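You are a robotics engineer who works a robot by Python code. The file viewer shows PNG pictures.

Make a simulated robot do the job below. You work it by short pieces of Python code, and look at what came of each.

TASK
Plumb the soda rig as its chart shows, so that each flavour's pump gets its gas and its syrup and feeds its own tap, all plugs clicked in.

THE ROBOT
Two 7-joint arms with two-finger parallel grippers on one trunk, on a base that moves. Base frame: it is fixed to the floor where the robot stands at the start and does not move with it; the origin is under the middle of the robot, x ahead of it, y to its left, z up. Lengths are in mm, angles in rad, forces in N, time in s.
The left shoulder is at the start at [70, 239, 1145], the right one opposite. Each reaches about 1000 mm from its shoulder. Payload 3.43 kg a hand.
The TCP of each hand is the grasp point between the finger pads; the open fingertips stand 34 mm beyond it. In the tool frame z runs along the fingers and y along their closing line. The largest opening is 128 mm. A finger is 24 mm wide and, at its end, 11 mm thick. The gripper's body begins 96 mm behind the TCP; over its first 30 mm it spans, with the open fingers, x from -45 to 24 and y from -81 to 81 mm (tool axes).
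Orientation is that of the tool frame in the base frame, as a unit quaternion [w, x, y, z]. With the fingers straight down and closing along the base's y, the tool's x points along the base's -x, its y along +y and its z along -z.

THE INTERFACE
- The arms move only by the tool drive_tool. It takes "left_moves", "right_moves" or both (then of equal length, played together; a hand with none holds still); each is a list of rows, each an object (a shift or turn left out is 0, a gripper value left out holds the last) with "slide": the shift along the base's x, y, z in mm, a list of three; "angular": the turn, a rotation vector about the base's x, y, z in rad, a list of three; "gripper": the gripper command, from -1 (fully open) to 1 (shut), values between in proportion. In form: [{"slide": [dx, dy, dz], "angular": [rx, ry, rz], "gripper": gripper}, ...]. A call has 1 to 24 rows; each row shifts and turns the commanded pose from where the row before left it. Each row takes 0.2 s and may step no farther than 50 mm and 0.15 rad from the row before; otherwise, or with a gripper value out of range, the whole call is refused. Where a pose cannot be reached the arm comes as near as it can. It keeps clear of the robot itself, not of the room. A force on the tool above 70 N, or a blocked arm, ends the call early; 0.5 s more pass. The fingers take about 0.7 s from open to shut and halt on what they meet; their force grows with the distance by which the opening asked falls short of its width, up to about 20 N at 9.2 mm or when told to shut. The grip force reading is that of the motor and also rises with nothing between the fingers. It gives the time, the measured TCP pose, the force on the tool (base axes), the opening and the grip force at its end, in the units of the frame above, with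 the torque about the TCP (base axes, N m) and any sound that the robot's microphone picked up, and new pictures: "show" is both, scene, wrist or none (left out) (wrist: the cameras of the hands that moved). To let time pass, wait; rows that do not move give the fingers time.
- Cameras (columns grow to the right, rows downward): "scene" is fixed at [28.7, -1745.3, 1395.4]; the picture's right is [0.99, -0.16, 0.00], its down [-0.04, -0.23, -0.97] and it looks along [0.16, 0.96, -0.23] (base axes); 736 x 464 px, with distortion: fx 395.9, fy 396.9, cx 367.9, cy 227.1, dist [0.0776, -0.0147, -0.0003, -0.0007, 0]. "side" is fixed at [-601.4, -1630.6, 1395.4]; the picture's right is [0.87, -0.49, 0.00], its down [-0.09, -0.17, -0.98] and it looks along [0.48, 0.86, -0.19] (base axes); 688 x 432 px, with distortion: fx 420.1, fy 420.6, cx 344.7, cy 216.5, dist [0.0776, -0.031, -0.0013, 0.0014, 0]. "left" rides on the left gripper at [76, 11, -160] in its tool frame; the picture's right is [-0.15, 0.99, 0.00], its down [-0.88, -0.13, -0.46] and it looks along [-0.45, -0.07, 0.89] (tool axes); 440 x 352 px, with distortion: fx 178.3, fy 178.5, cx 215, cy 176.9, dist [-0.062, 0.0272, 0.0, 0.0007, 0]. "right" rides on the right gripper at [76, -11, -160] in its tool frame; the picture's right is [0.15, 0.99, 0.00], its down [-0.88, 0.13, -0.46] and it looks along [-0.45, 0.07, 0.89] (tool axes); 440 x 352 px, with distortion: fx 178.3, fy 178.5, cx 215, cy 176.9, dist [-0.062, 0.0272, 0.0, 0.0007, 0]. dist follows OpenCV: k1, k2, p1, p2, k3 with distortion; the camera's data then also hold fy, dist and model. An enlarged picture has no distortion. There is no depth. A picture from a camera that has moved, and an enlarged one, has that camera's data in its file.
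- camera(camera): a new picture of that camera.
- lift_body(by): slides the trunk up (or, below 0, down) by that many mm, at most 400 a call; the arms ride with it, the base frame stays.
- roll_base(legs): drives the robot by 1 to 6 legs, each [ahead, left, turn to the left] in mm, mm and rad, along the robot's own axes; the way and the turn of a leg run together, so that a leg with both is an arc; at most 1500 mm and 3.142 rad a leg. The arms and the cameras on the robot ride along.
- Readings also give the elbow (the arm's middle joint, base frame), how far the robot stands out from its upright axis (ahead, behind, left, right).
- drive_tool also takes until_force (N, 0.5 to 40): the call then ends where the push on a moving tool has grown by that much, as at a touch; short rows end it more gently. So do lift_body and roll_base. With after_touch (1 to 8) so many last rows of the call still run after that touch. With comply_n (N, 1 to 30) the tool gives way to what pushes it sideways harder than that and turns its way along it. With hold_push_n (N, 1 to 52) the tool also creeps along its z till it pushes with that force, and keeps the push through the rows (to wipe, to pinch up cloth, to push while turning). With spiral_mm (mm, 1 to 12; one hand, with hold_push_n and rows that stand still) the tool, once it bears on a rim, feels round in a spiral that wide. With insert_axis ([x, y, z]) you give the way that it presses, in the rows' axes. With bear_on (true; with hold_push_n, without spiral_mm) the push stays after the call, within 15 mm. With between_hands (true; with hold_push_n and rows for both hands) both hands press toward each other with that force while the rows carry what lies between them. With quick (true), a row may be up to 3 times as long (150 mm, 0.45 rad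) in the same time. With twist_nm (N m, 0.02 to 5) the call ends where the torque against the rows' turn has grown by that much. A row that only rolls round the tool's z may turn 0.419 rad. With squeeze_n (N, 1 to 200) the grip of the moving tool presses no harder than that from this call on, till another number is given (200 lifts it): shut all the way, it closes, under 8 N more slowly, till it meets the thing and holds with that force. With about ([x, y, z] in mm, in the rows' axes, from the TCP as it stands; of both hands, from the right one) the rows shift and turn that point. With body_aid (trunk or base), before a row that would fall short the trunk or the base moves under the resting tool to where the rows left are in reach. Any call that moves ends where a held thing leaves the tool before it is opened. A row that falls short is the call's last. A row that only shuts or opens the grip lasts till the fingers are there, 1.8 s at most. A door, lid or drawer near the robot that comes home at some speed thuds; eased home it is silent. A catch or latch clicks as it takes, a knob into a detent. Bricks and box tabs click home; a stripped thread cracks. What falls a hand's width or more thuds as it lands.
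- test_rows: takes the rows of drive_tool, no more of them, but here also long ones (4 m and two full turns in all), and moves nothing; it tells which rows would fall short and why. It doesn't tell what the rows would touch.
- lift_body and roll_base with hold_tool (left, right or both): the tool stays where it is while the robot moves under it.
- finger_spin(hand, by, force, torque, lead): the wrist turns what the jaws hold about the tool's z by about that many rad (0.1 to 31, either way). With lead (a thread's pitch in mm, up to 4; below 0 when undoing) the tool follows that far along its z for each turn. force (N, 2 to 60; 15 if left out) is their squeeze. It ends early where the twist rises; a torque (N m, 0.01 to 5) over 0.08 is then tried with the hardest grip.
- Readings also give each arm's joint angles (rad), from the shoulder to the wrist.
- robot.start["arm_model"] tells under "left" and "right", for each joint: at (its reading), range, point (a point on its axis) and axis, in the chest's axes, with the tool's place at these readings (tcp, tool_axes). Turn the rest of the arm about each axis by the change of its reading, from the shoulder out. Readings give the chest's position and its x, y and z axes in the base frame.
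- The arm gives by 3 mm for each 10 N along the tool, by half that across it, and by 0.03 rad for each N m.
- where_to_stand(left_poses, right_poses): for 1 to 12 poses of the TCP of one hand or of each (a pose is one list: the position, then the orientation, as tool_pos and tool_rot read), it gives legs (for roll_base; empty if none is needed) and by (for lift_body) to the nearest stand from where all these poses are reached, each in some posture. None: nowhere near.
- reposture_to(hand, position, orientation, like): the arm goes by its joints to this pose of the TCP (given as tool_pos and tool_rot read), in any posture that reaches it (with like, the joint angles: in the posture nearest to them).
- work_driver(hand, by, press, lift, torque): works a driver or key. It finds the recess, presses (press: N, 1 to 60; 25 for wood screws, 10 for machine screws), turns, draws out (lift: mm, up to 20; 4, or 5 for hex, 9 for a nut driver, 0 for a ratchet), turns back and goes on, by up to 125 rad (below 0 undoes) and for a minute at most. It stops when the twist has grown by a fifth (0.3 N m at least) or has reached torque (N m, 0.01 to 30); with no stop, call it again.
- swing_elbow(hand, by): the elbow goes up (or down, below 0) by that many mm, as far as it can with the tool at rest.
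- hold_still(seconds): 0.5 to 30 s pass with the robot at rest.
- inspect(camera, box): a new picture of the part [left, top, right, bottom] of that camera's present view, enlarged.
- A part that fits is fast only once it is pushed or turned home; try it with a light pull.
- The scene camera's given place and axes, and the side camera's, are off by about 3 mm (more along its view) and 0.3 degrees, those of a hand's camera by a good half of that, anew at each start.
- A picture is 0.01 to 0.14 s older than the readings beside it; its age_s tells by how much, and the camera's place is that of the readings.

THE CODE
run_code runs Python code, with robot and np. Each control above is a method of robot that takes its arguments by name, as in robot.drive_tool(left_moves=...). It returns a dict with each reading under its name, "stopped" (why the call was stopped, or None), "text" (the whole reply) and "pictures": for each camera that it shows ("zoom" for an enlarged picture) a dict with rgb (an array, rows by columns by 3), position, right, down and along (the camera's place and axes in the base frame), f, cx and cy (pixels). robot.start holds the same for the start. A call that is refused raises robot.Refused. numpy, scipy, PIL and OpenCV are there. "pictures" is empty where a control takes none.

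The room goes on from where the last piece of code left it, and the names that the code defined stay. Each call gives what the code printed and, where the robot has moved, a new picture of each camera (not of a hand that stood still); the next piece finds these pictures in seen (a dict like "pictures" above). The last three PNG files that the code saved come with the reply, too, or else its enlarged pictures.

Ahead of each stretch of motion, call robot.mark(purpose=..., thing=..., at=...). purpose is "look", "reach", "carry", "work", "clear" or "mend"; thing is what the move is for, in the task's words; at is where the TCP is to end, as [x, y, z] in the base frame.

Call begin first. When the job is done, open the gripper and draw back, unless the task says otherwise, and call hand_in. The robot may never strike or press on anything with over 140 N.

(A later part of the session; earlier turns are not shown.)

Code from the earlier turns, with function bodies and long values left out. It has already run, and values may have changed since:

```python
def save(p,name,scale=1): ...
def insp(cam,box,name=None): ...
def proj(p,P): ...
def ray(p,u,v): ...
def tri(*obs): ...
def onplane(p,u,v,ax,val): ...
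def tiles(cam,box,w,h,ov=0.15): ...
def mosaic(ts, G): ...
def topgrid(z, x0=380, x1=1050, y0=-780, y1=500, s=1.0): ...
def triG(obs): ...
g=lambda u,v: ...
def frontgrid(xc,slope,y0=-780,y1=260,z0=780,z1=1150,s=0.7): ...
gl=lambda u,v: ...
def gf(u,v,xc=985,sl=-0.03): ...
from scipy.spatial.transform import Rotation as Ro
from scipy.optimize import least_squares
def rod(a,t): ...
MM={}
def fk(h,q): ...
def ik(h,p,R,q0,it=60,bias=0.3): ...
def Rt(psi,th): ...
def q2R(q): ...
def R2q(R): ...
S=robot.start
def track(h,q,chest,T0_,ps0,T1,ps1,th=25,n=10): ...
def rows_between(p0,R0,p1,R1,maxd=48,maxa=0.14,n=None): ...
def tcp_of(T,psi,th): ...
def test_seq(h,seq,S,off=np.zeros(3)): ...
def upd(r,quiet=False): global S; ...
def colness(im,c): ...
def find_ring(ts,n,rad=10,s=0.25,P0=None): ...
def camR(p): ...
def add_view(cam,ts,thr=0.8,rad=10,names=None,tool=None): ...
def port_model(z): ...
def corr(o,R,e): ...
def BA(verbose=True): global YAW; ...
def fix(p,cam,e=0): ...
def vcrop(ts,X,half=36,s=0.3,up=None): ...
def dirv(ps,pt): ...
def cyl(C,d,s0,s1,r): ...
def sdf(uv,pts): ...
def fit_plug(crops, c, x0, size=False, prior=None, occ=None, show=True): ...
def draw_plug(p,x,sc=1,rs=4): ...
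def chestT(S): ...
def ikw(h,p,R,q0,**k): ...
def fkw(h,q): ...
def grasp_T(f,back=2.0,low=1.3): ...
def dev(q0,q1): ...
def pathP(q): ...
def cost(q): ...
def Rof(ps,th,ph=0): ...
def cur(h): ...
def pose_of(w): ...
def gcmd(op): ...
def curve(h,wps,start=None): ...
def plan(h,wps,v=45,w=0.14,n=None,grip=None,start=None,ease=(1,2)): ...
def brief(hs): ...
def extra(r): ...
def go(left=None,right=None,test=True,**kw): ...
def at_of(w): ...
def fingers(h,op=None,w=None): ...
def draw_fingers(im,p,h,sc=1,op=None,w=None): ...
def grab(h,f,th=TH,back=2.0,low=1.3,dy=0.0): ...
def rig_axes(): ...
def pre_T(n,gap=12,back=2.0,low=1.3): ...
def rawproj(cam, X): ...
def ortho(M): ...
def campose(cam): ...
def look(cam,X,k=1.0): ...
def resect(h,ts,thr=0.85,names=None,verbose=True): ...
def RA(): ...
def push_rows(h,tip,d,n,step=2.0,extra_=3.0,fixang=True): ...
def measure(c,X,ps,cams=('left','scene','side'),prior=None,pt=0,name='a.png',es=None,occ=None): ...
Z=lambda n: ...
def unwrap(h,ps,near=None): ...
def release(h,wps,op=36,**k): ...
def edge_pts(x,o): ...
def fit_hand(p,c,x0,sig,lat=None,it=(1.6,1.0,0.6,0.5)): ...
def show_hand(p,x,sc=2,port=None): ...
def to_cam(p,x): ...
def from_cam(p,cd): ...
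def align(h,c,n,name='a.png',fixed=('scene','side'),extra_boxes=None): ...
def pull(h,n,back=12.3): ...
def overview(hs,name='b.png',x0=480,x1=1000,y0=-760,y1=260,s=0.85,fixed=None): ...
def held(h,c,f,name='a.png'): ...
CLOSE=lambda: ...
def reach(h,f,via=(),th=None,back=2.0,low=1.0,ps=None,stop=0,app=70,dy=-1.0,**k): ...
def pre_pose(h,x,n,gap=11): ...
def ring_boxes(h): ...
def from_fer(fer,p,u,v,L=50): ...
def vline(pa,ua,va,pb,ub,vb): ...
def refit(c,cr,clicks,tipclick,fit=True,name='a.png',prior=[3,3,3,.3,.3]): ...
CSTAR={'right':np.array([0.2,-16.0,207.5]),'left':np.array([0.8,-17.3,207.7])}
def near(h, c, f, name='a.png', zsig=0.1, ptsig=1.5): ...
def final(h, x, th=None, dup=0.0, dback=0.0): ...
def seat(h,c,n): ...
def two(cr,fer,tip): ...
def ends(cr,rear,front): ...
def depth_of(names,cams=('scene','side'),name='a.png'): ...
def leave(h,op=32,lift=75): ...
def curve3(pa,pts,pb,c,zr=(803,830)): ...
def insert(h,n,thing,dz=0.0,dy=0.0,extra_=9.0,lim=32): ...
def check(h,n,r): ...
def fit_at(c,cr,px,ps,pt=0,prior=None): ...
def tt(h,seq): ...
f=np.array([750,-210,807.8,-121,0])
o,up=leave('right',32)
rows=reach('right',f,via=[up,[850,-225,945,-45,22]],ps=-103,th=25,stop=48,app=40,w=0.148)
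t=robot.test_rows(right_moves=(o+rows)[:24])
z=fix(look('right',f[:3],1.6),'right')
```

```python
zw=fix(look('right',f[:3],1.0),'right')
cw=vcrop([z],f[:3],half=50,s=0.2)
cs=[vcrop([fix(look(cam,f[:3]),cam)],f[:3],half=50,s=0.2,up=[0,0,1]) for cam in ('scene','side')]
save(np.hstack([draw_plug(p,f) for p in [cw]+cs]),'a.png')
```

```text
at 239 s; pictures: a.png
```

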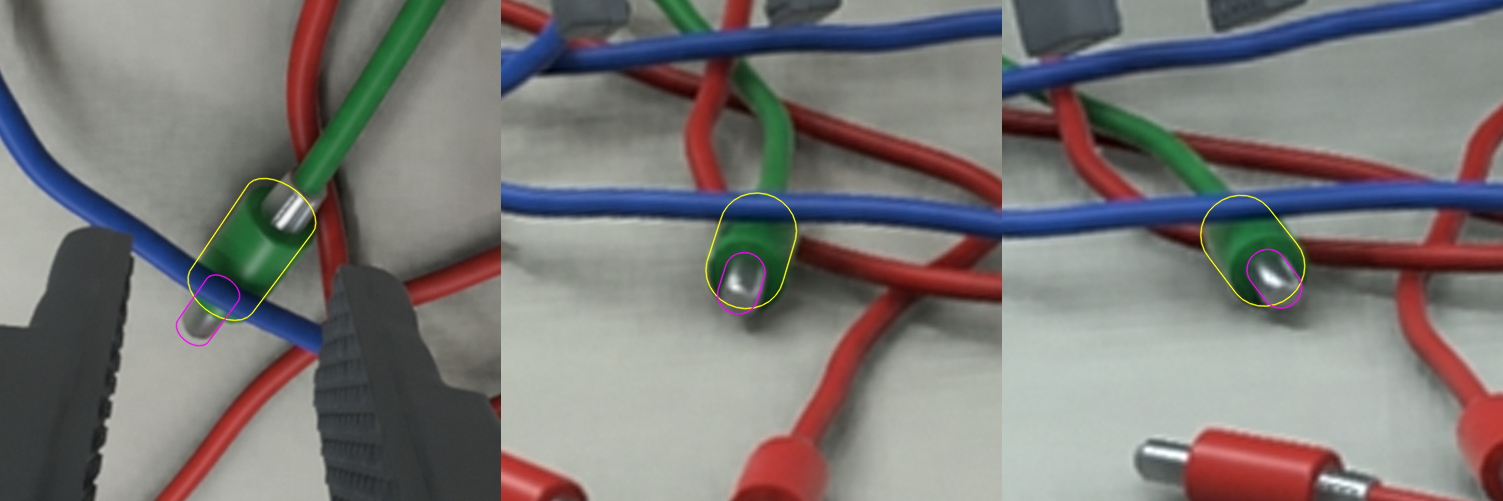

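```python
def rel(P,f,ps=None):
    ps=f[3] if ps is None else ps;d=dirv(ps,0);l=np.array([-d[1],d[0],0]);P=np.atleast_2d(P)
    return np.c_[(P-f[:3])@d,(P-f[:3])@l,P[:,2]].round(1)
Pb=curve3(cw,[(10,120),(55,180),(100,210),(160,255),(215,292),(270,317),(315,338)],cs,'b',zr=(803,840))
Pr=curve3(cw,[(312,30),(301,100),(307,150),(330,220),(333,260),(325,300)],cs,'r',zr=(800,812))
Pr0=np.array([onplane(cw,u,v,2,802.7) for u,v in [(312,30),(301,100),(307,150),(330,220),(333,260),(325,300)]])
print(rel(Pb,f,-103));print(rel(Pr,f,-103));print(rel(Pr0,f,-103))
print(rel(cur('right')[:3],f,-103))
print(CSTAR)
```

```text
[ 706.33 -179.62  803.  ] 0.0
[ 716.11 -184.46  815.25] 0.95
[ 723.62 -191.16  816.25] 0.96
[ 733.83 -201.56  817.75] 0.96
[ 743.59 -211.02  818.5 ] 0.96
[ 753.94 -217.75  819.  ] 0.97
[ 762.61 -223.72  819.25] 0.97
[ 764.27 -159.21  807.  ] 0.68
[ 761.67 -174.91  805.75] 0.0
[ 762.46 -183.73  809.25] 0.0
[ 766.05 -206.92  802.75] 0.13
[ 766.42 -215.85  805.  ] 0.97
[ 764.53 -224.86  807.5 ] 0.97
[[-19.8 -49.4 803. ]
 [-17.3 -38.8 815.2]
 [-12.4 -29.9 816.2]
 [ -4.6 -17.7 817.8]
 [  2.4  -6.  818.5]
 [  6.7   5.6 819. ]
 [ 10.5  15.4 819.2]]
[[-52.7   2.5 807. ]
 [-36.8   3.5 805.8]
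 [-28.4   6.2 809.2]
 [ -6.6  15.  802.8]
 [  2.   17.3 805. ]
 [ 11.2  17.5 807.5]]
[[-49.9   3.  802.7]
 [-34.6   3.8 802.7]
 [-23.2   7.1 802.7]
 [ -6.6  15.  802.7]
 [  4.1  17.8 802.7]
 [ 16.   18.4 802.7]]
[[-22.8  -4.9 848.6]]
{'right': array([  0.2, -16. , 207.5]), 'left': array([  0.8, -17.3, 207.7])}
at 239 s; pictures: none, as the robot has not moved
```

```python
def loc(s,l,zz,ps=-103):
    d=dirv(ps,0);lv=np.array([-d[1],d[0],0]);P=f[:3]+s*d+l*lv;P[2]=zz;return P
wps=[[*loc(-28,-1,826),-102,25],[*loc(-24,0,813.5),-102,25],[*loc(-10,0,812),-102,25],[*loc(0,-4,812),-102,25],[*loc(0,-14,812),-102,25]]
rows=plan('right',wps,v=11,ease=(0,1));print(len(rows));print(rel(plan.W[:,:3],f,-103))
rows[-2]['gripper']=gcmd(22)
t=robot.test_rows(right_moves=rows+[dict(slide=[0,0,-6])]);print(t['text'])
assert 'every row is in reach' in t['text']
robot.mark(purpose='reach',thing='free green plug of the cherry pump OUT hose',at=at_of(wps[-1]))
r=go(right=rows+Z(1),until_force=8)
print(rel(cur('right')[:3],f,-103))
f2=np.r_[loc(0,-11,807.8),-103,0]
z=fix(look('right',f2[:3],1.0),'right')
cw=vcrop([z],f2[:3],half=40,s=0.16)
cs=[vcrop([fix(look(cam,f[:3]),cam)],f2[:3],half=40,s=0.16,up=[0,0,1]) for cam in ('scene','side')]
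save(np.hstack([draw_plug(p,f2) for p in [cw]+cs]),'a.png')
```

```text
7
[[-22.8  -4.9 848.6]
 [-24.9  -3.2 838.6]
 [-26.4  -1.6 828.4]
 [-25.4  -0.4 818.2]
 [-17.1  -0.  812.8]
 [ -6.8  -1.4 812. ]
 [ -0.4  -8.8 812. ]
 [ -0.  -14.  812. ]]
every row is in reach
t=242.2 stop=None
 right T[ 738.32 -208.63  812.32 -101.89   25.13   -0.01] F[1.2, 1.2, 1.2] tq[0.05, -0.01, -0.04] op 22.3 gf 0.1 q[ 2.05  0.23 -2.56  1.85  1.88 -1.11  3.02] elb[ 646. -290. 1316.]
[[  1.3 -11.7 812.3]]
at 243 s; pictures: scene, right, side, a.png
```

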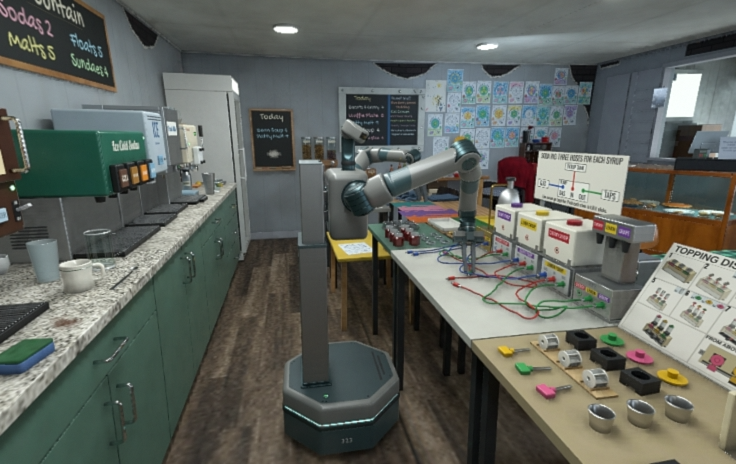

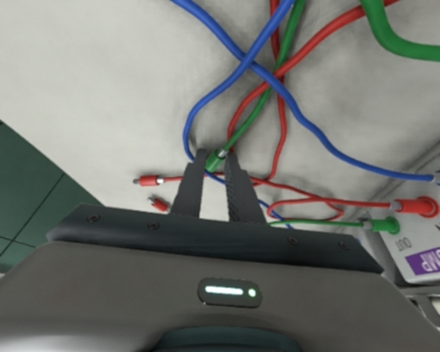

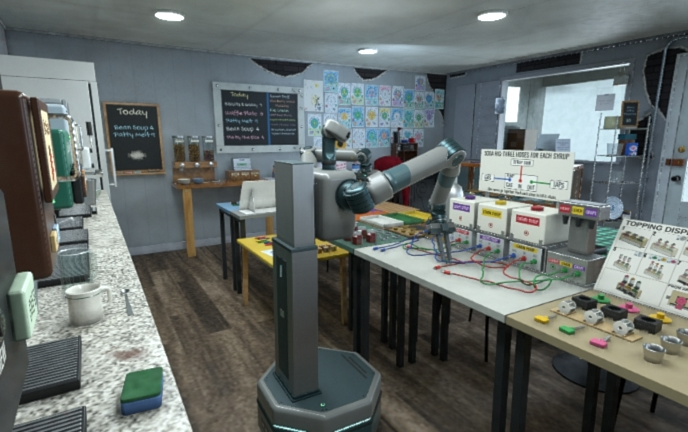

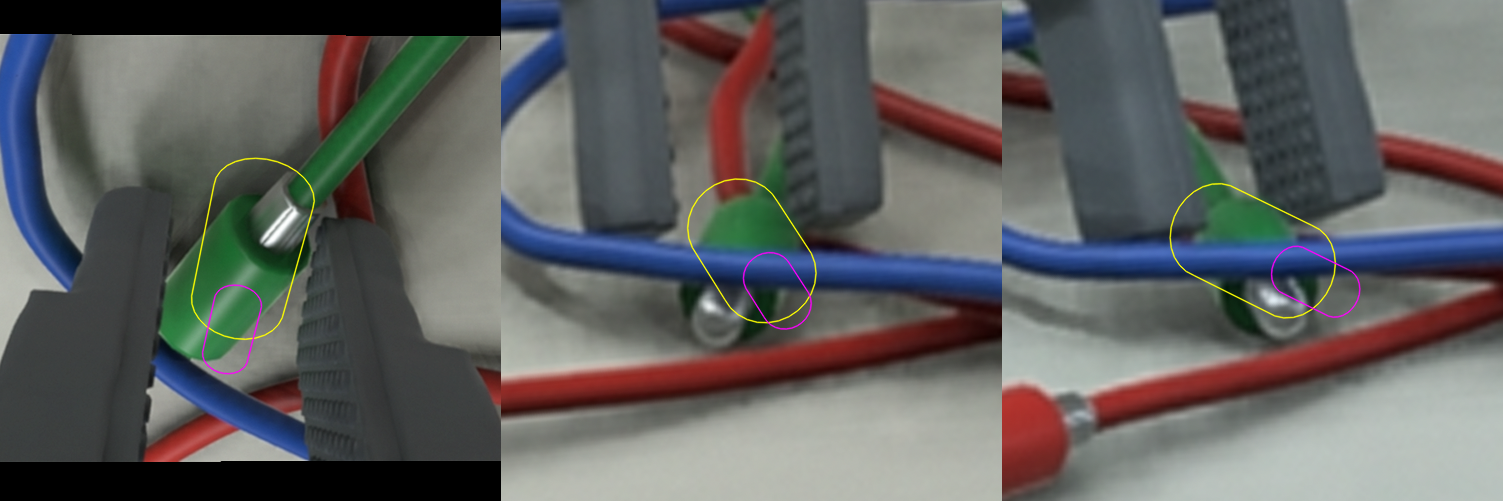

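```python
x0=np.r_[loc(7,-13,807.8),-127,0]
x,e=fit_plug([cw],'g',x0,prior=[0,0,30,0,2],occ=[fingers('right')]);print(x,e,rel(x[:3],f,-103))
save(np.hstack([draw_fingers(draw_plug(p,x),p,'right',1) for p in [cw]+cs]),'a.png')
Pr0=np.array([onplane(cw,u,v,2,802.7) for u,v in [(346,50),(340,110),(347,190),(355,215)]]);print(rel(Pr0,f,-103))
Pb0=np.array([onplane(cw,u,v,2,815.5) for u,v in [(22,110),(35,220),(70,280),(175,375),(240,418),(290,443)]]);print(rel(Pb0,f,-103))
```

```text
[ 735.43 -214.19  807.81 -123.14   -0.03    7.8    25.7 ] 0.10628002068271117 [[  7.4 -13.3 807.8]]
[[-38.1  -3.7 802.7]
 [-27.1  -2.2 802.7]
 [-11.5   2.3 802.7]
 [ -6.4   4.7 802.7]]
[[-28.3 -47.3 815.5]
 [ -7.1 -44.5 815.5]
 [  5.  -38.4 815.5]
 [ 24.7 -19.3 815.5]
 [ 33.9  -6.7 815.5]
 [ 39.    3.2 815.5]]
at 243 s; pictures: a.png
```

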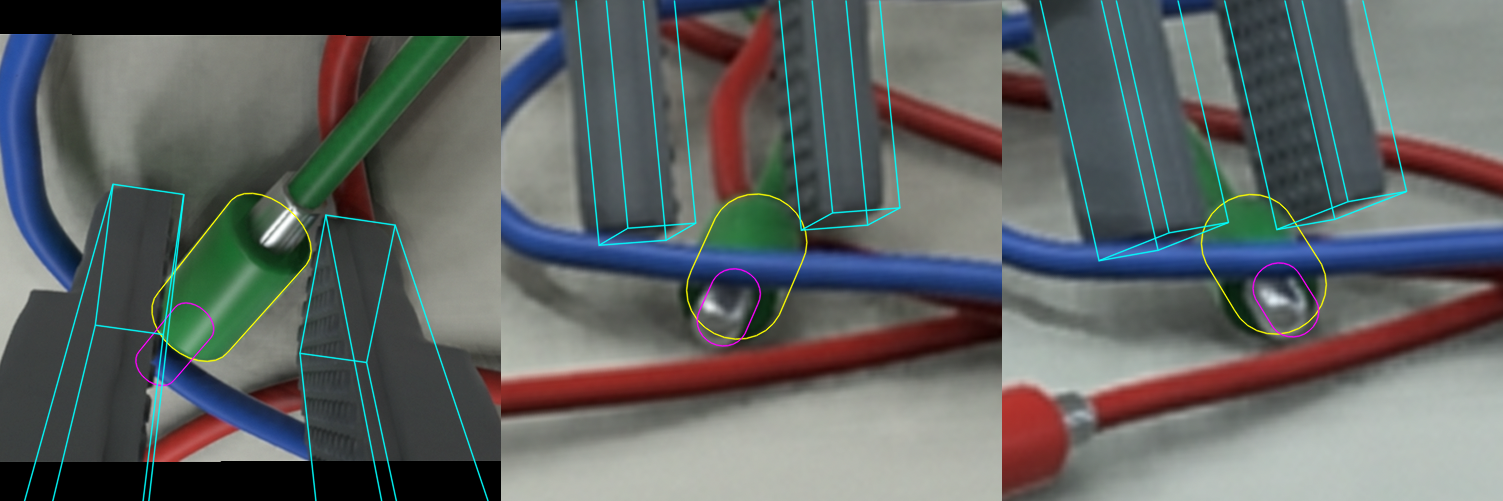

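```python
wa=[[*loc(11,-12,812.5),-102,25],[*loc(24,-17,812),-102,25],[*loc(26.5,-18,807),-102,25]]
ra=plan('right',wa,v=10,ease=(0,1));print(rel(plan.W[:,:3],f,-103));ra[0]['gripper']=gcmd(25)
wb=[[*loc(20,-15,806.8),-102,25],[*loc(6,-13.3,806.8),-102,25]]
rb=plan('right',wb,v=8,start=plan.end,ease=(1,1));print(rel(plan.W[:,:3],f,-103));rb[0]['gripper']=gcmd(35)
t=robot.test_rows(right_moves=ra+rb);print(t['text'])
assert 'every row is in reach' in t['text']
robot.mark(purpose='reach',thing='free green plug of the cherry pump OUT hose',at=at_of(wb[-1]))
r=go(right=ra+rb,until_force=6)
print(rel(cur('right')[:3],f,-103))
def three(X,m=None,h='right',half=40,s=0.16):
    global cw,cs
    z=fix(look(h,X[:3],1.2),h);near.z=z
    cw=vcrop([z],X[:3],half=half,s=s)
    cs=[vcrop([fix(look(cam,X[:3]),cam)],X[:3],half=half,s=s,up=[0,0,1]) for cam in ('scene','side')]
    save(np.hstack([draw_fingers(draw_plug(p,X),p,h,1) for p in [cw]+cs]),'a.png')
three(x)
```

```text
[[  1.3 -11.7 812.3]
 [  9.3 -12.4 812.4]
 [ 17.  -14.3 812.3]
 [ 24.1 -17.1 810. ]
 [ 26.5 -18.  807. ]]
[[ 26.5 -18.  807. ]
 [ 23.2 -16.7 806.9]
 [ 16.4 -15.  806.8]
 [  9.5 -13.8 806.8]
 [  6.  -13.3 806.8]]
right hand would fall short: row 3 (row 3: joint 3, 7 at its end (1 is at the shoulder); short by 9.0 mm and 0.017 rad; another posture of the arm reaches the last pose; with body_aid the robot looks for a place from which the rows are in reach)
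Traceback (most recent call last):
  File "code123", line 6, in <module>
    assert 'every row is in reach' in t['text']
           ^^^^^^^^^^^^^^^^^^^^^^^^^^^^^^^^^^^^
AssertionError
at 243 s; pictures: scene, side
```

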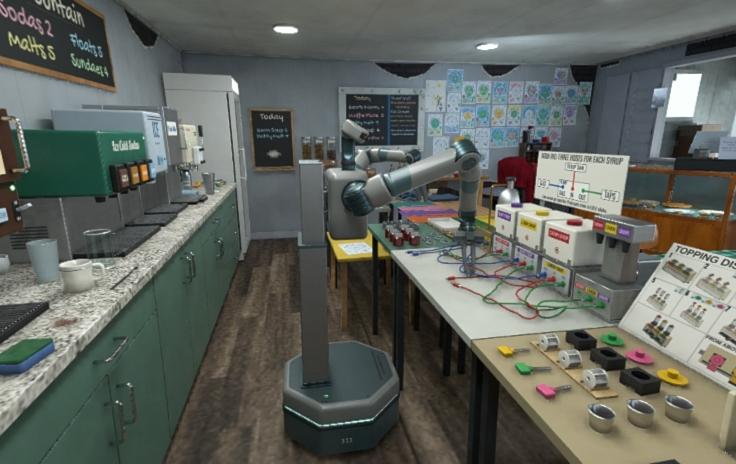

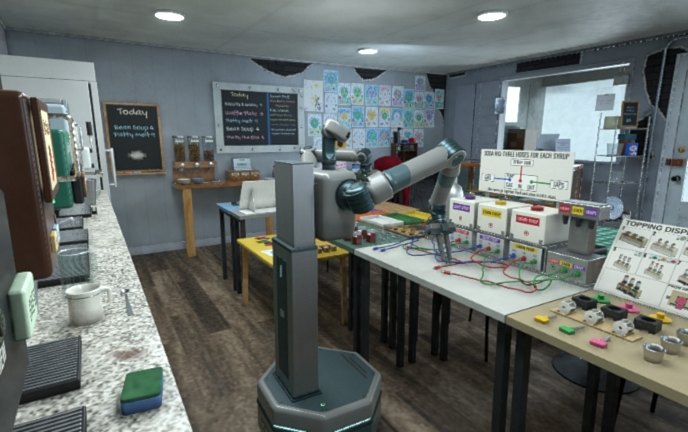

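```python
for PSx in (-100.5,-99.5,-98.5,-97):
    wa=[[*loc(11,-12,812.5),(PSx-102)/2,25],[*loc(24,-17,812),PSx,25],[*loc(26.5,-18,807),PSx,25]]
    ra=plan('right',wa,v=10,ease=(0,1));ra[0]['gripper']=gcmd(25)
    wb=[[*loc(20,-15,806.8),PSx,25],[*loc(6,-13.3,806.8),PSx,25]]
    rb=plan('right',wb,v=8,start=plan.end,ease=(1,1));rb[0]['gripper']=gcmd(35)
    t=robot.test_rows(right_moves=ra+rb+[dict(slide=[-2,0,-3])]);print(PSx,t['text'][:140])
    if 'every row is in reach' in t['text']: break
else: raise RuntimeError
robot.mark(purpose='reach',thing='free green plug of the cherry pump OUT hose',at=at_of(wb[-1]))
r=go(right=ra+rb,until_force=6)
print(rel(cur('right')[:3],f,-103))
def three(X,m=None,h='right',half=40,s=0.16):
    global cw,cs
    z=fix(look(h,X[:3],1.2),h);near.z=z
    cw=vcrop([z],X[:3],half=half,s=s)
    cs=[vcrop([fix(look(cam,X[:3]),cam)],X[:3],half=half,s=s,up=[0,0,1]) for cam in ('scene','side')]
    save(np.hstack([draw_fingers(draw_plug(p,X),p,h,1) for p in [cw]+cs]),'a.png')
three(x)
```

```text
-100.5 right hand would fall short: row 4 (row 4: joint 3, 7 at its end (1 is at the shoulder); short by 6.0 mm and 0.017 rad; another posture of t
-99.5 every row is in reach
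["stopped in row 5 (right hand): the force on the tool changed by as much as was asked; the commanded pose now lies on the row's line, as far along as the tool got"]
t=244.8 stop=stopped in row 5 (right hand): the force on the tool changed by as much as was asked; the commanded pose now lies on the row's line, as far along as the tool got
 right T[ 730.44 -223.66  811.   -100.25   24.25    0.21] F[3.6, 2.8, 0.9] tq[0.05, -0.1, -0.06] op 33.9 gf 0.1 q[ 2.06  0.28 -2.56  1.91  1.82 -1.09  3.02] elb[ 640. -311. 1314.]
[[ 17.7 -16.  811. ]]
at 245 s; pictures: scene, right, side, a.png
```

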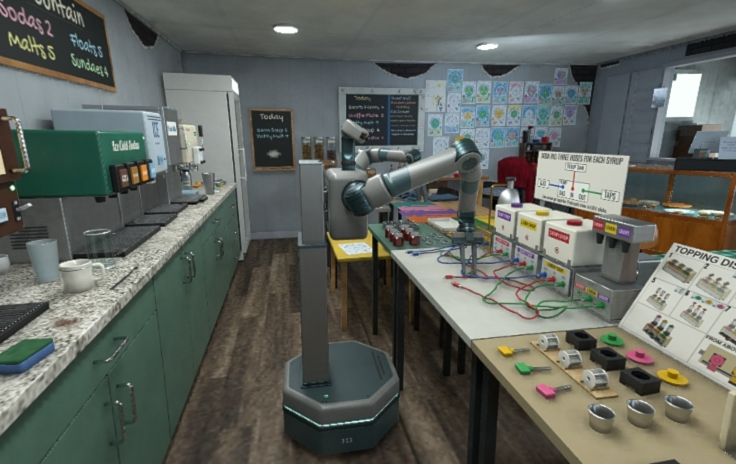

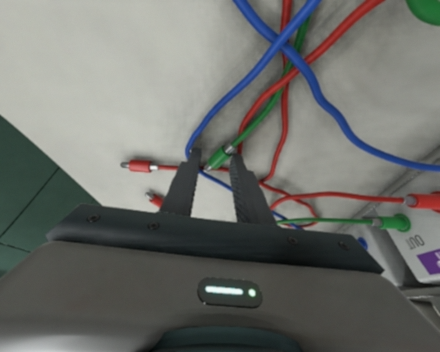

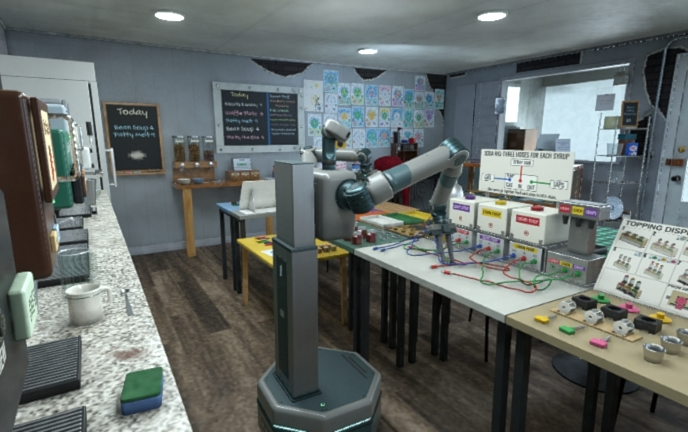

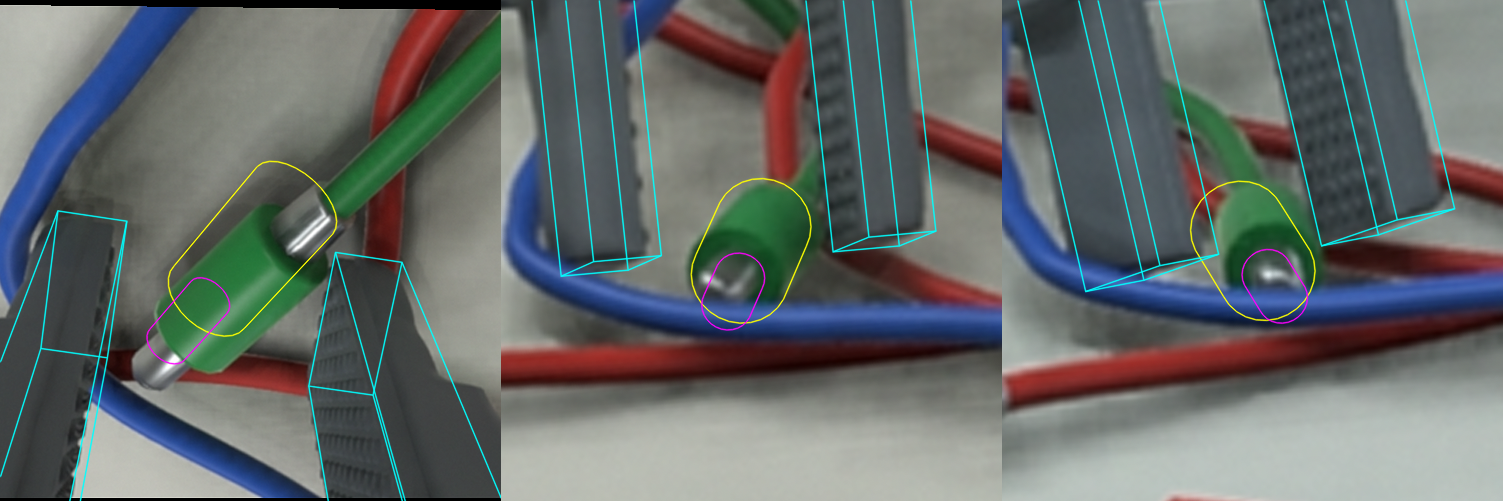

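```python
x2=two([cw]+cs,[(318,208),(800-501,185),(1262-1002,178)],[(148,375),(718-501,292),(1272-1002,292)])
x2,e=fit_plug([cw]+cs,'g',x2,occ=[fingers('right'),None,None]);print(x2,e,rel(x2[:3],f,-103))
save(np.hstack([draw_plug(p,x2) for p in [cw]+cs]),'a.png')
ps_=insp('side',[385,228,565,308]);pc_=insp('scene',[430,245,570,325])
save(ps_,'b.png',1.6);save(pc_,'c.png',1.5)
```

```text
[ 733.91 -219.37  812.41 -129.23   -2.54] len 49.0 [2.51, 1.52, 1.39] [0.83, 0.71, 1.48]
[ 734.22 -219.2   811.31 -131.01    8.9     7.8    25.7 ] 0.364260153083821 [[ 12.5 -13.3 811.3]]
at 245 s; pictures: a.png, b.png, c.png
```

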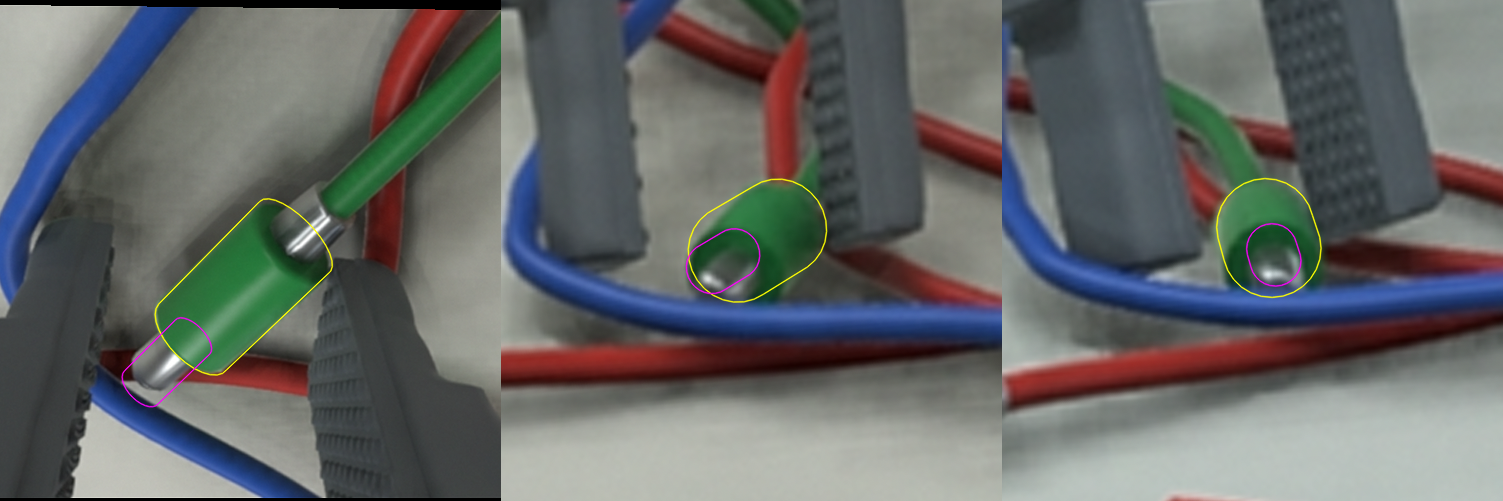

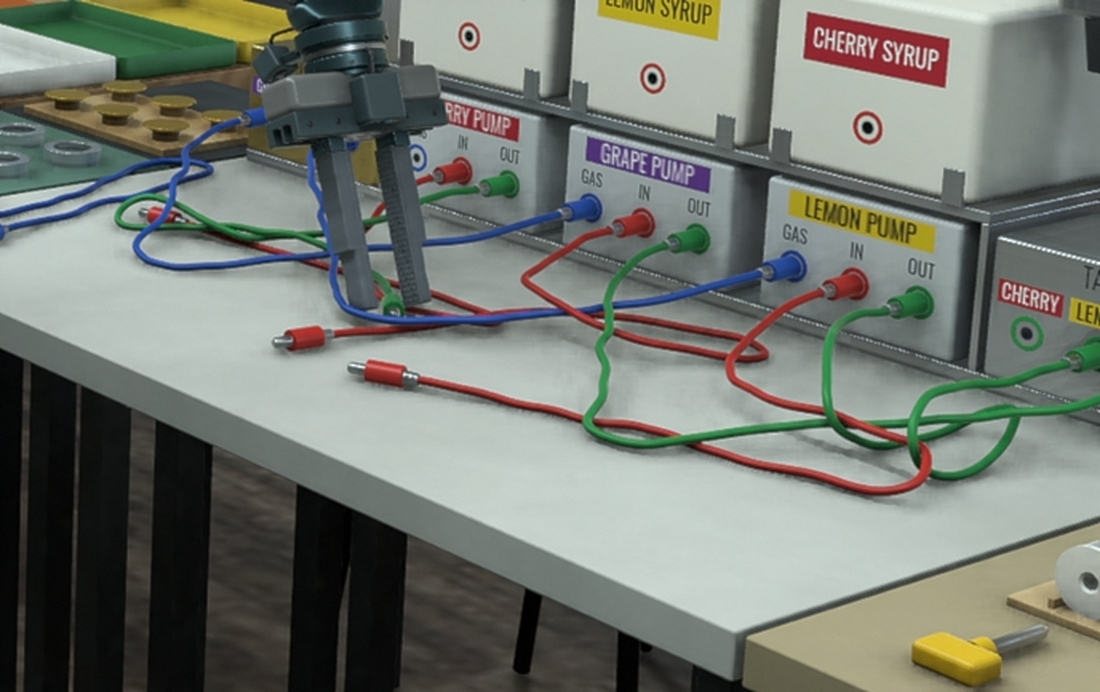

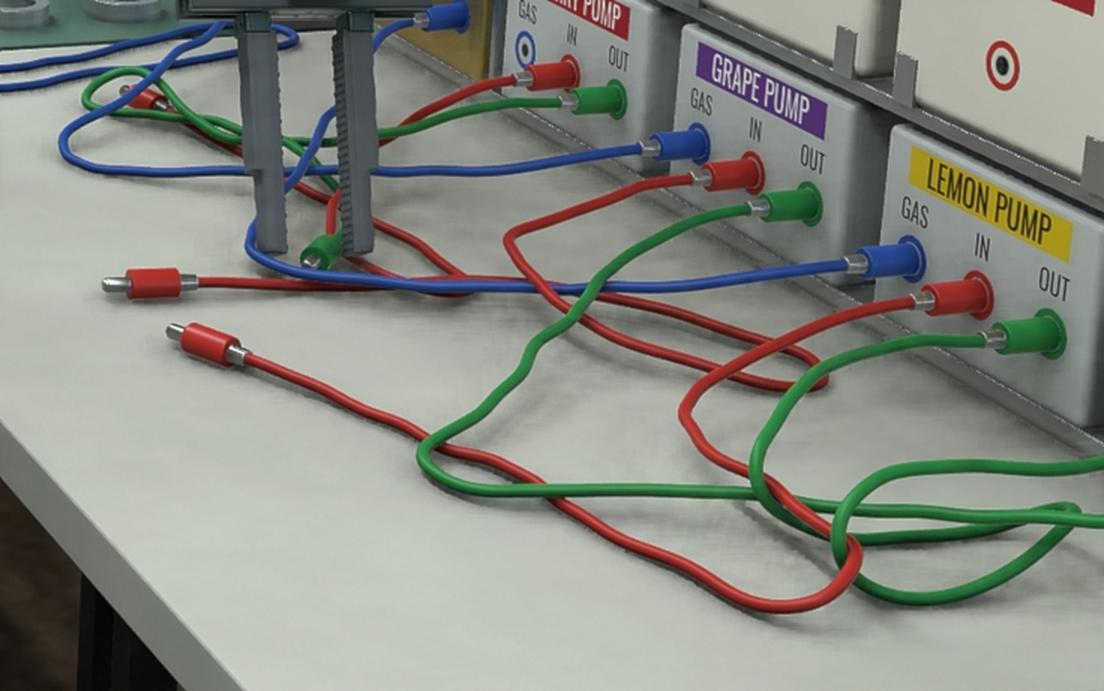

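```python
X=x2[:3].copy()
c2=[vcrop([fix(look(cam,X),cam)],X,half=32,s=0.09,up=[0,0,1]) for cam in ('scene','side')]
save(np.hstack([p['rgb'] for p in c2]),'a.png')
cw2=vcrop([fix(look('right',X,1.3),'right')],X,half=45,s=0.13);save(cw2,'b.png')
print(S['right_ft_force'])
```

```text
[3.6, 2.8, 0.9]
at 245 s; pictures: a.png, b.png
```

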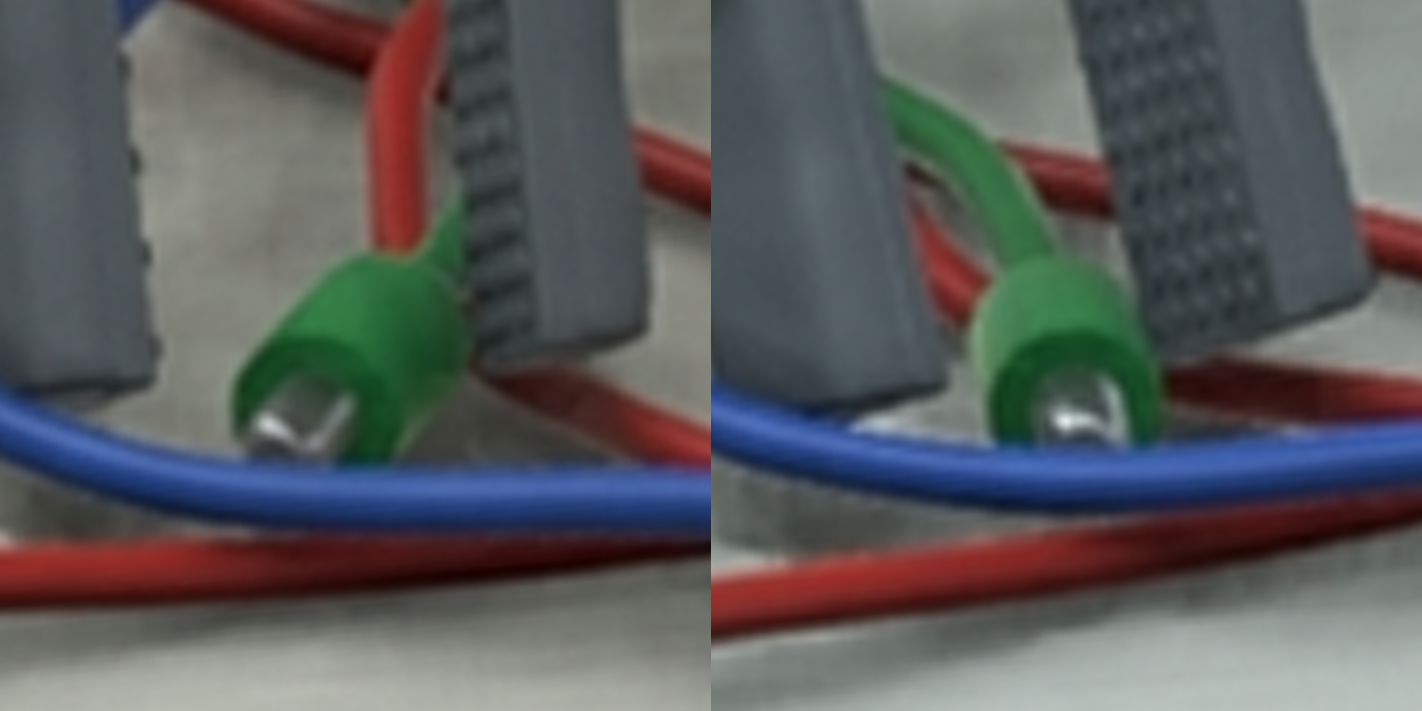

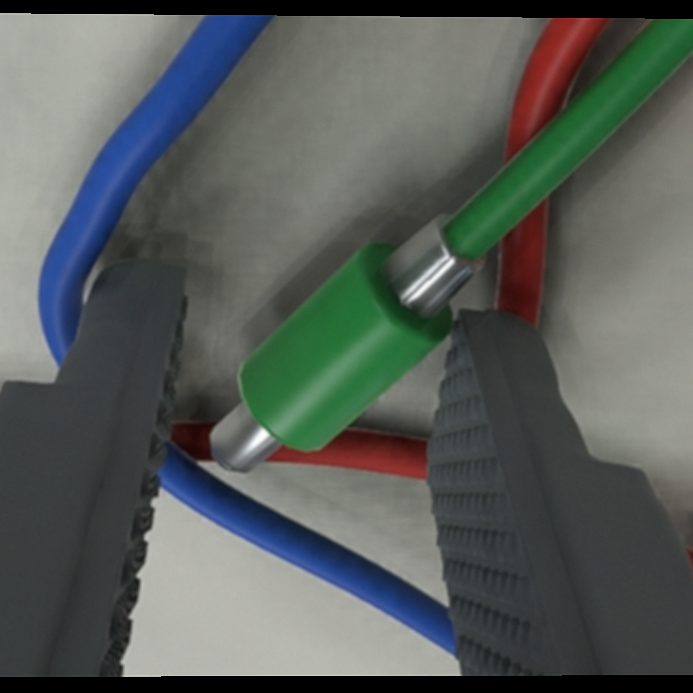

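```python
xx=ends(c2,[(402,327),(341,328)],[(315,403),(367,400)])
Cn,e=tri((c2[0],537,349),(c2[1],567,324));print('left finger inner front corner',Cn,e)
for B in fingers('right'): print(B[[0,4]].round(1))
save(np.hstack([draw_plug(p,xx) for p in c2]),'a.png');save(draw_fingers(draw_plug(cw2,xx),cw2,'right',1),'b.png')
print(curve3(cw2,[(550,60),(527,140),(520,230),(517,300)],c2,'r',zr=(800,815)))
print(tri((c2[0],640,425),(c2[1],1345-711,392)))
```

```text
[ 735.07 -218.18  810.01 -129.24    5.46] len 31.6 [0.23, 0.23] [0.09, 0.09]
left finger inner front corner [ 744.23 -236.31  815.85] [0.03, 0.03]
[[ 711.8 -231.4  815.9]
 [ 715.7 -209.9  806. ]]
[[ 745.2 -237.4  816. ]
 [ 749.1 -215.9  806.1]]
[ 757.86 -177.56  807.  ] 1.0
[ 755.77 -187.12  809.25] 0.0
[ 756.56 -208.71  800.  ] 0.13
[ 756.59 -218.1   803.25] 1.0
[[ 757.86 -177.56  807.  ]
 [ 755.77 -187.12  809.25]
 [ 756.56 -208.71  800.  ]
 [ 756.59 -218.1   803.25]]
(array([ 756.2 , -232.7 ,  805.96]), [0.26, 0.26])
at 245 s; pictures: a.png, b.png
```

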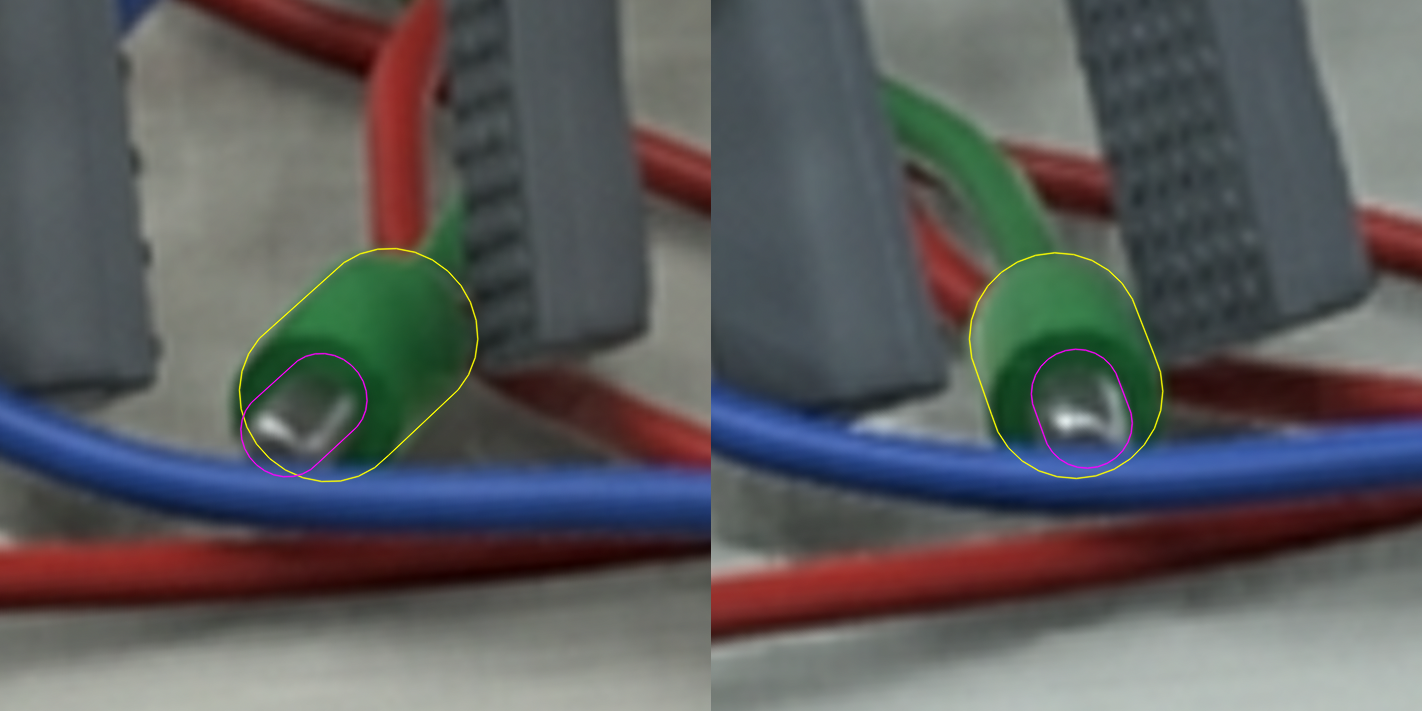

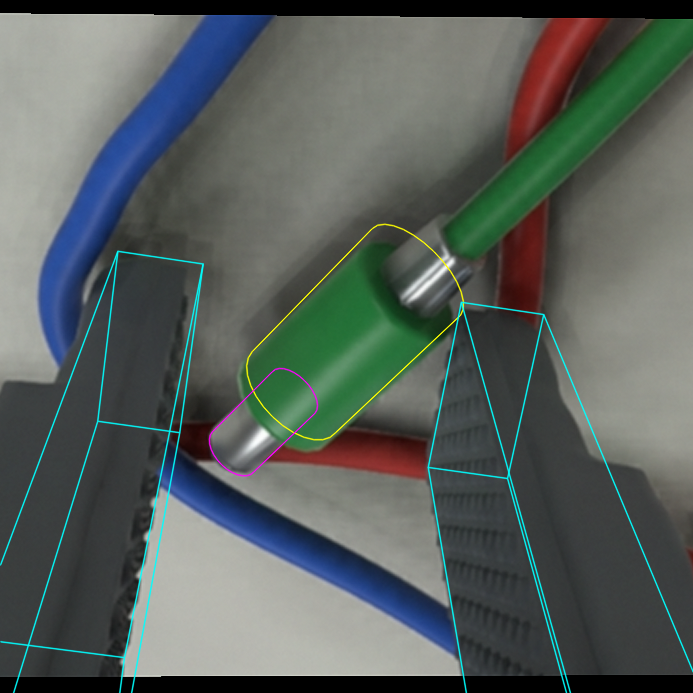

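```python
print([k for k in S.keys()])
print(chestT(S));print({k:S[k] for k in S if 'base' in k or 'stand' in k or 'out' in k})
```

```text
['stopped', 'text', 'time_s', 'left_tool_pos', 'left_tool_rot', 'left_ft_force', 'left_torque', 'left_opening', 'left_gripper_force', 'left_joint angles', 'left_elbow', 'right_tool_pos', 'right_tool_rot', 'right_ft_force', 'right_torque', 'right_opening', 'right_gripper_force', 'right_joint angles', 'right_elbow', 'trunk travel left (down, up)', 'robot x, y, heading', 'stands out', 'chest position', 'chest axes', 'pictures', 'arm_model', "right joints allow a turn about the tool's z of", 'left_mean force', 'right_mean force', "left joints allow a turn about the tool's z of", 'heard', 'stopped in row 13 (right hand)', 'right hand out of reach, approached as far as the arm can', 'stopped in row 5 (right hand)']
(array([ 194.7,   32.4, 1143.3]), array([[ 1.,  0.,  0.],
       [-0.,  1.,  0.],
       [-0., -0.,  1.]]))
{'stands out': [620.0, 299.0, 698.0, 415.0], "right joints allow a turn about the tool's z of": [0.0, -5.934], "left joints allow a turn about the tool's z of": [1.222, -4.538], 'right hand out of reach, approached as far as the arm can': 'row 12 (row 12: joint 6, 7 at its end (1 is at the shoulder); short by 28.0 mm and 0.035 rad)'}
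at 245 s; pictures: none, as the robot has not moved
```

```python
c0,Rc0=chestT(S);q0=np.array(S['right_joint angles']);b0=np.array([191,26,0.])
def chest_for(dx,dy,dth,dz):
    Rz=Ro.from_rotvec([0,0,np.radians(dth)]).as_matrix();return Rz@(c0-b0)+b0+[dx,dy,dz],Rz@Rc0
def feas(h,T,ps,th,ch,q0,mgn=0.05):
    c,Rc=ch;p,R=tcp_of(np.array(T,float),ps,th);m=MM[h];lo,hi=m['rg'].T
    def res(q):
        pp,RR,P,A=fk(h,q);return np.r_[(Rc.T@(p-c)-pp),300*Ro.from_matrix(Rc.T@R@RR.T).as_rotvec(),0.05*(q-q0)]
    so=least_squares(res,np.clip(q0,lo+mgn+1e-3,hi-mgn-1e-3),bounds=(lo+mgn,hi-mgn),max_nfev=60)
    return np.linalg.norm(so.fun[:6]),so.x
def minhead(T,ch):
    q=q0.copy();last=None
    for ps in range(-90,-145,-3):
        e,q=feas('right',T,ps,25,ch,q)
        if e>1: break
        last=ps
    return last
qt=np.array([1.4,0.9,-1.7,1.2,1.2,-1.0,0.6])
for cfg in [(0,0,0,0),(0,0,0,-60),(0,0,0,-120),(0,0,0,-180),(0,0,10,0),(0,0,20,0),(0,0,-10,0),(-50,0,0,0),(-100,0,0,0),(0,80,0,0),(0,0,15,-80)]:
    ch=chest_for(*cfg);e,q=feas('right',[965,-567,848],2,25,ch,qt);print(cfg,minhead([733,-219,807],ch),'tapC',round(e,1),q.round(2))
```

```text
(0, 0, 0, 0) -90 tapC 0.0 [ 1.46  1.01 -1.52  1.05  1.54 -1.06  0.01]
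(0, 0, 0, -60) -99 tapC 0.0 [ 1.55  1.01 -1.51  1.06  1.54 -1.17  0.01]
(0, 0, 0, -120) -111 tapC 0.0 [ 1.63  1.   -1.46  1.04  1.52 -1.29  0.  ]
(0, 0, 0, -180) -117 tapC 0.0 [ 1.67  0.97 -1.33  0.99  1.45 -1.43 -0.03]
(0, 0, 10, 0) None tapC 0.0 [ 1.48  1.29 -1.6   1.19  1.57 -1.02  0.04]
(0, 0, 20, 0) None tapC 0.0 [ 1.47  1.56 -1.62  1.27  1.6  -0.99  0.03]
(0, 0, -10, 0) -111 tapC 0.0 [ 1.47  0.7  -1.49  0.83  1.54 -1.09 -0.09]
(-50, 0, 0, 0) -111 tapC 0.0 [ 1.46  0.83 -1.48  0.73  1.58 -1.09 -0.16]
(-100, 0, 0, 0) -126 tapC 12.1 [ 1.49  0.56 -1.5   0.17  1.73 -1.09 -0.47]
(0, 80, 0, 0) -99 tapC 0.0 [ 1.43  0.95 -1.44  0.71  1.64 -1.1  -0.32]
(0, 0, 15, -80) None tapC 0.0 [ 1.59  1.43 -1.52  1.25  1.53 -1.21  0.04]
at 245 s; pictures: none, as the robot has not moved
```

```python
print(S['trunk travel left (down, up)'])
w=cur('right');w1=w.copy();w1[:3]+=-dirv(w[3],0)*5+[0,0,3.5];w1[3]=-99.5;w1[4]=25;w1[5]=0
robot.mark(purpose='mend',thing='free green plug of the cherry pump OUT hose (wrist range)',at=at_of(w1))
r=go(right=plan('right',[w1],v=10,ease=(0,0)))
r=upd(robot.lift_body(by=-140,hold_tool='both',until_force=8))
print(extra(r));print(S['chest position'],cur('left'))
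three(x2)
```

```text
[-624.0, 316.0]
t=245.4 stop=None
 right T[ 731.6  -219.98  815.12  -99.83   25.14    0.45] F[3.3, 1.2, 0.8] tq[0.03, -0.06, -0.05] op 34.3 gf 0.1 q[ 2.06  0.26 -2.56  1.91  1.82 -1.11  3.02] elb[ 641. -300. 1317.]
time_s: 254.7
left_tool_pos: [714.3, 424.4, 1051.1]
left_tool_rot: [0.166, -0.258, 0.951, 0.04]
left_ft_force: [0.1, -0.8, -0.3]
left_torque: [0.0, 0.0, 0.04]
left_opening: 35.7
left_gripper_force: 0.1
left_joint angles: [2.477, 1.047, -1.946, 1.979, -1.351, 1.724, -1.765]
left_elbow: [422.7, 624.2, 1184.6]
right_tool_pos: [733.9, -205.3, 846.4]
right_tool_rot: [0.14, 0.745, 0.63, -0.167]
right_ft_force: [2.5, 1.4, -0.3]
right_torque: [0.03, -0.1, 0.06]
right_opening: 34.3
right_gripper_force: 0.1
right_joint angles: [2.302, 0.325, -2.466, 1.913, 2.023, -1.299, 2.847]
right_elbow: [586.0, -328.7, 1258.3]
trunk travel left (down, up): [-484.0, 456.0]
robot x, y, heading: [190.8, 30.2, 0.002]
stands out: [621.0, 299.0, 678.0, 435.0]
chest position: [194.7, 30.8, 1004.9]
chest axes: [[1.0, -0.0022, -0.0038], [0.0022, 1.0, -0.0012], [0.0038, 0.0012, 1.0]]
[]
[194.7, 30.8, 1004.9] [ 724.33  429.9  1019.08   30.46   19.65   -0.58]
at 255 s; pictures: scene, right, side, a.png
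```

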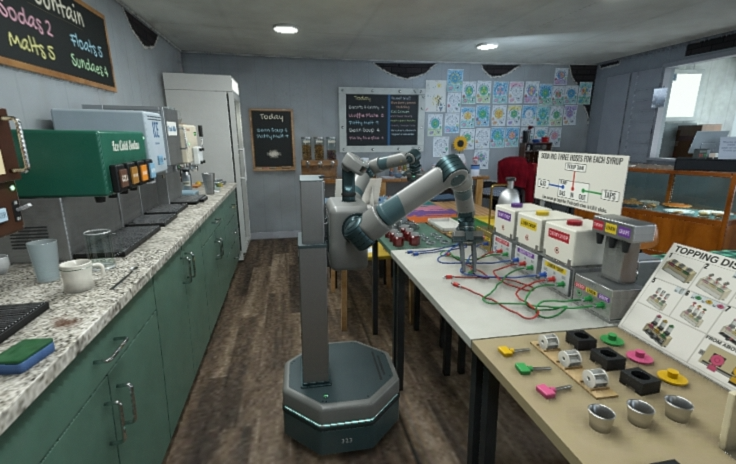

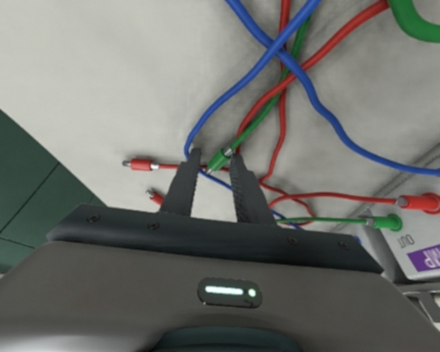

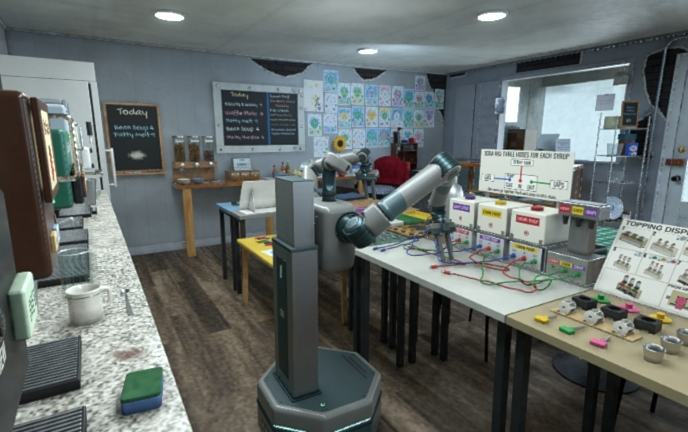

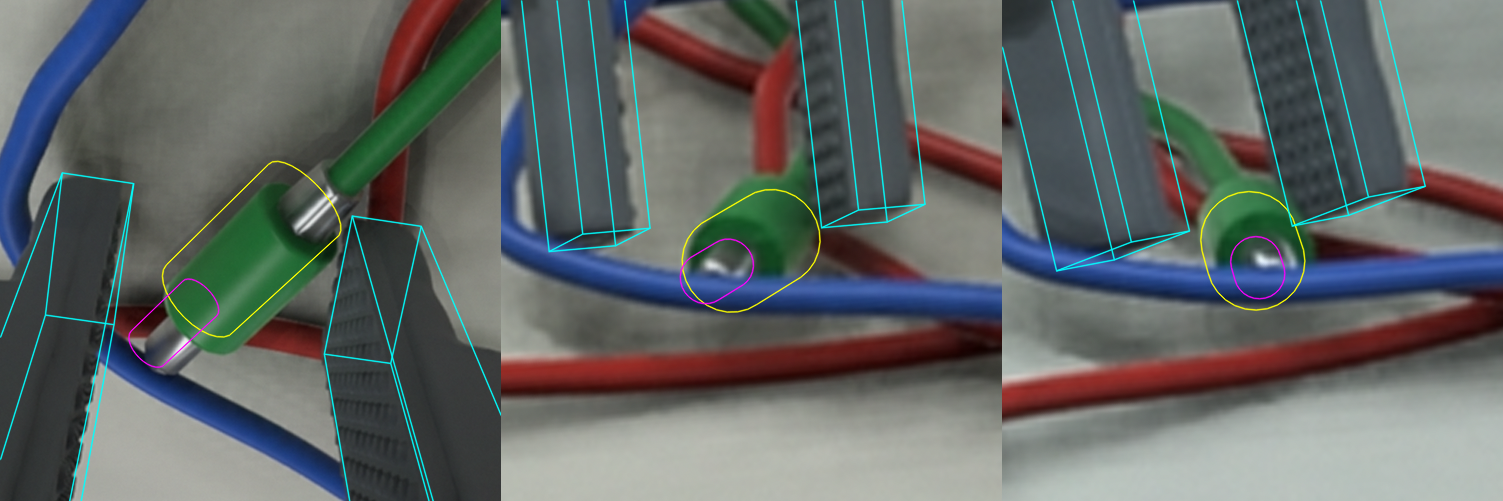

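```python
for PSx in (-124,-121,-118,-115):
    wa=[[727,-216,814.5,PSx+8,25],[725,-213.5,812,PSx,25],[725,-213.3,807,PSx,25]]
    ra=plan('right',wa,v=6,w=0.09,ease=(0,1));ra[1]['gripper']=gcmd(25)
    t=robot.test_rows(right_moves=ra+[dict(slide=[-2,0,-3])]);print(PSx,t['text'][:140])
    if 'every row is in reach' in t['text']: break
else: raise RuntimeError
print(plan.W)
robot.mark(purpose='reach',thing='free green plug of the cherry pump OUT hose',at=at_of(wa[-1]))
r=go(right=ra,until_force=6)
x3=np.array([727.5,-216.8,807.8,-126,0]);three(x3)
```

```text
-124 every row is in reach
[[ 731.44 -219.56  815.63  -99.54   25.18   -0.12]
 [ 730.11 -218.48  815.27 -104.46   25.13   -0.08]
 [ 728.79 -217.38  814.84 -109.38   25.08   -0.05]
 [ 727.48 -216.24  814.3  -114.3    25.03   -0.02]
 [ 726.2  -214.98  813.47 -119.21   25.     -0.  ]
 [ 725.11 -213.54  809.85 -123.58   25.      0.  ]
 [ 725.   -213.3   807.   -124.     25.      0.  ]]
t=256.5 stop=None
 right T[ 725.67 -214.06  810.93 -121.9    25.18   -0.37] F[-0.1, -0.7, 4.5] tq[-0.09, -0.05, -0.02] op 25.0 gf 0.1 q[ 2.3   0.27 -2.56  1.78  2.25 -1.29  3.02] elb[ 590. -307. 1260.]
at 256 s; pictures: scene, right, side, a.png
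```

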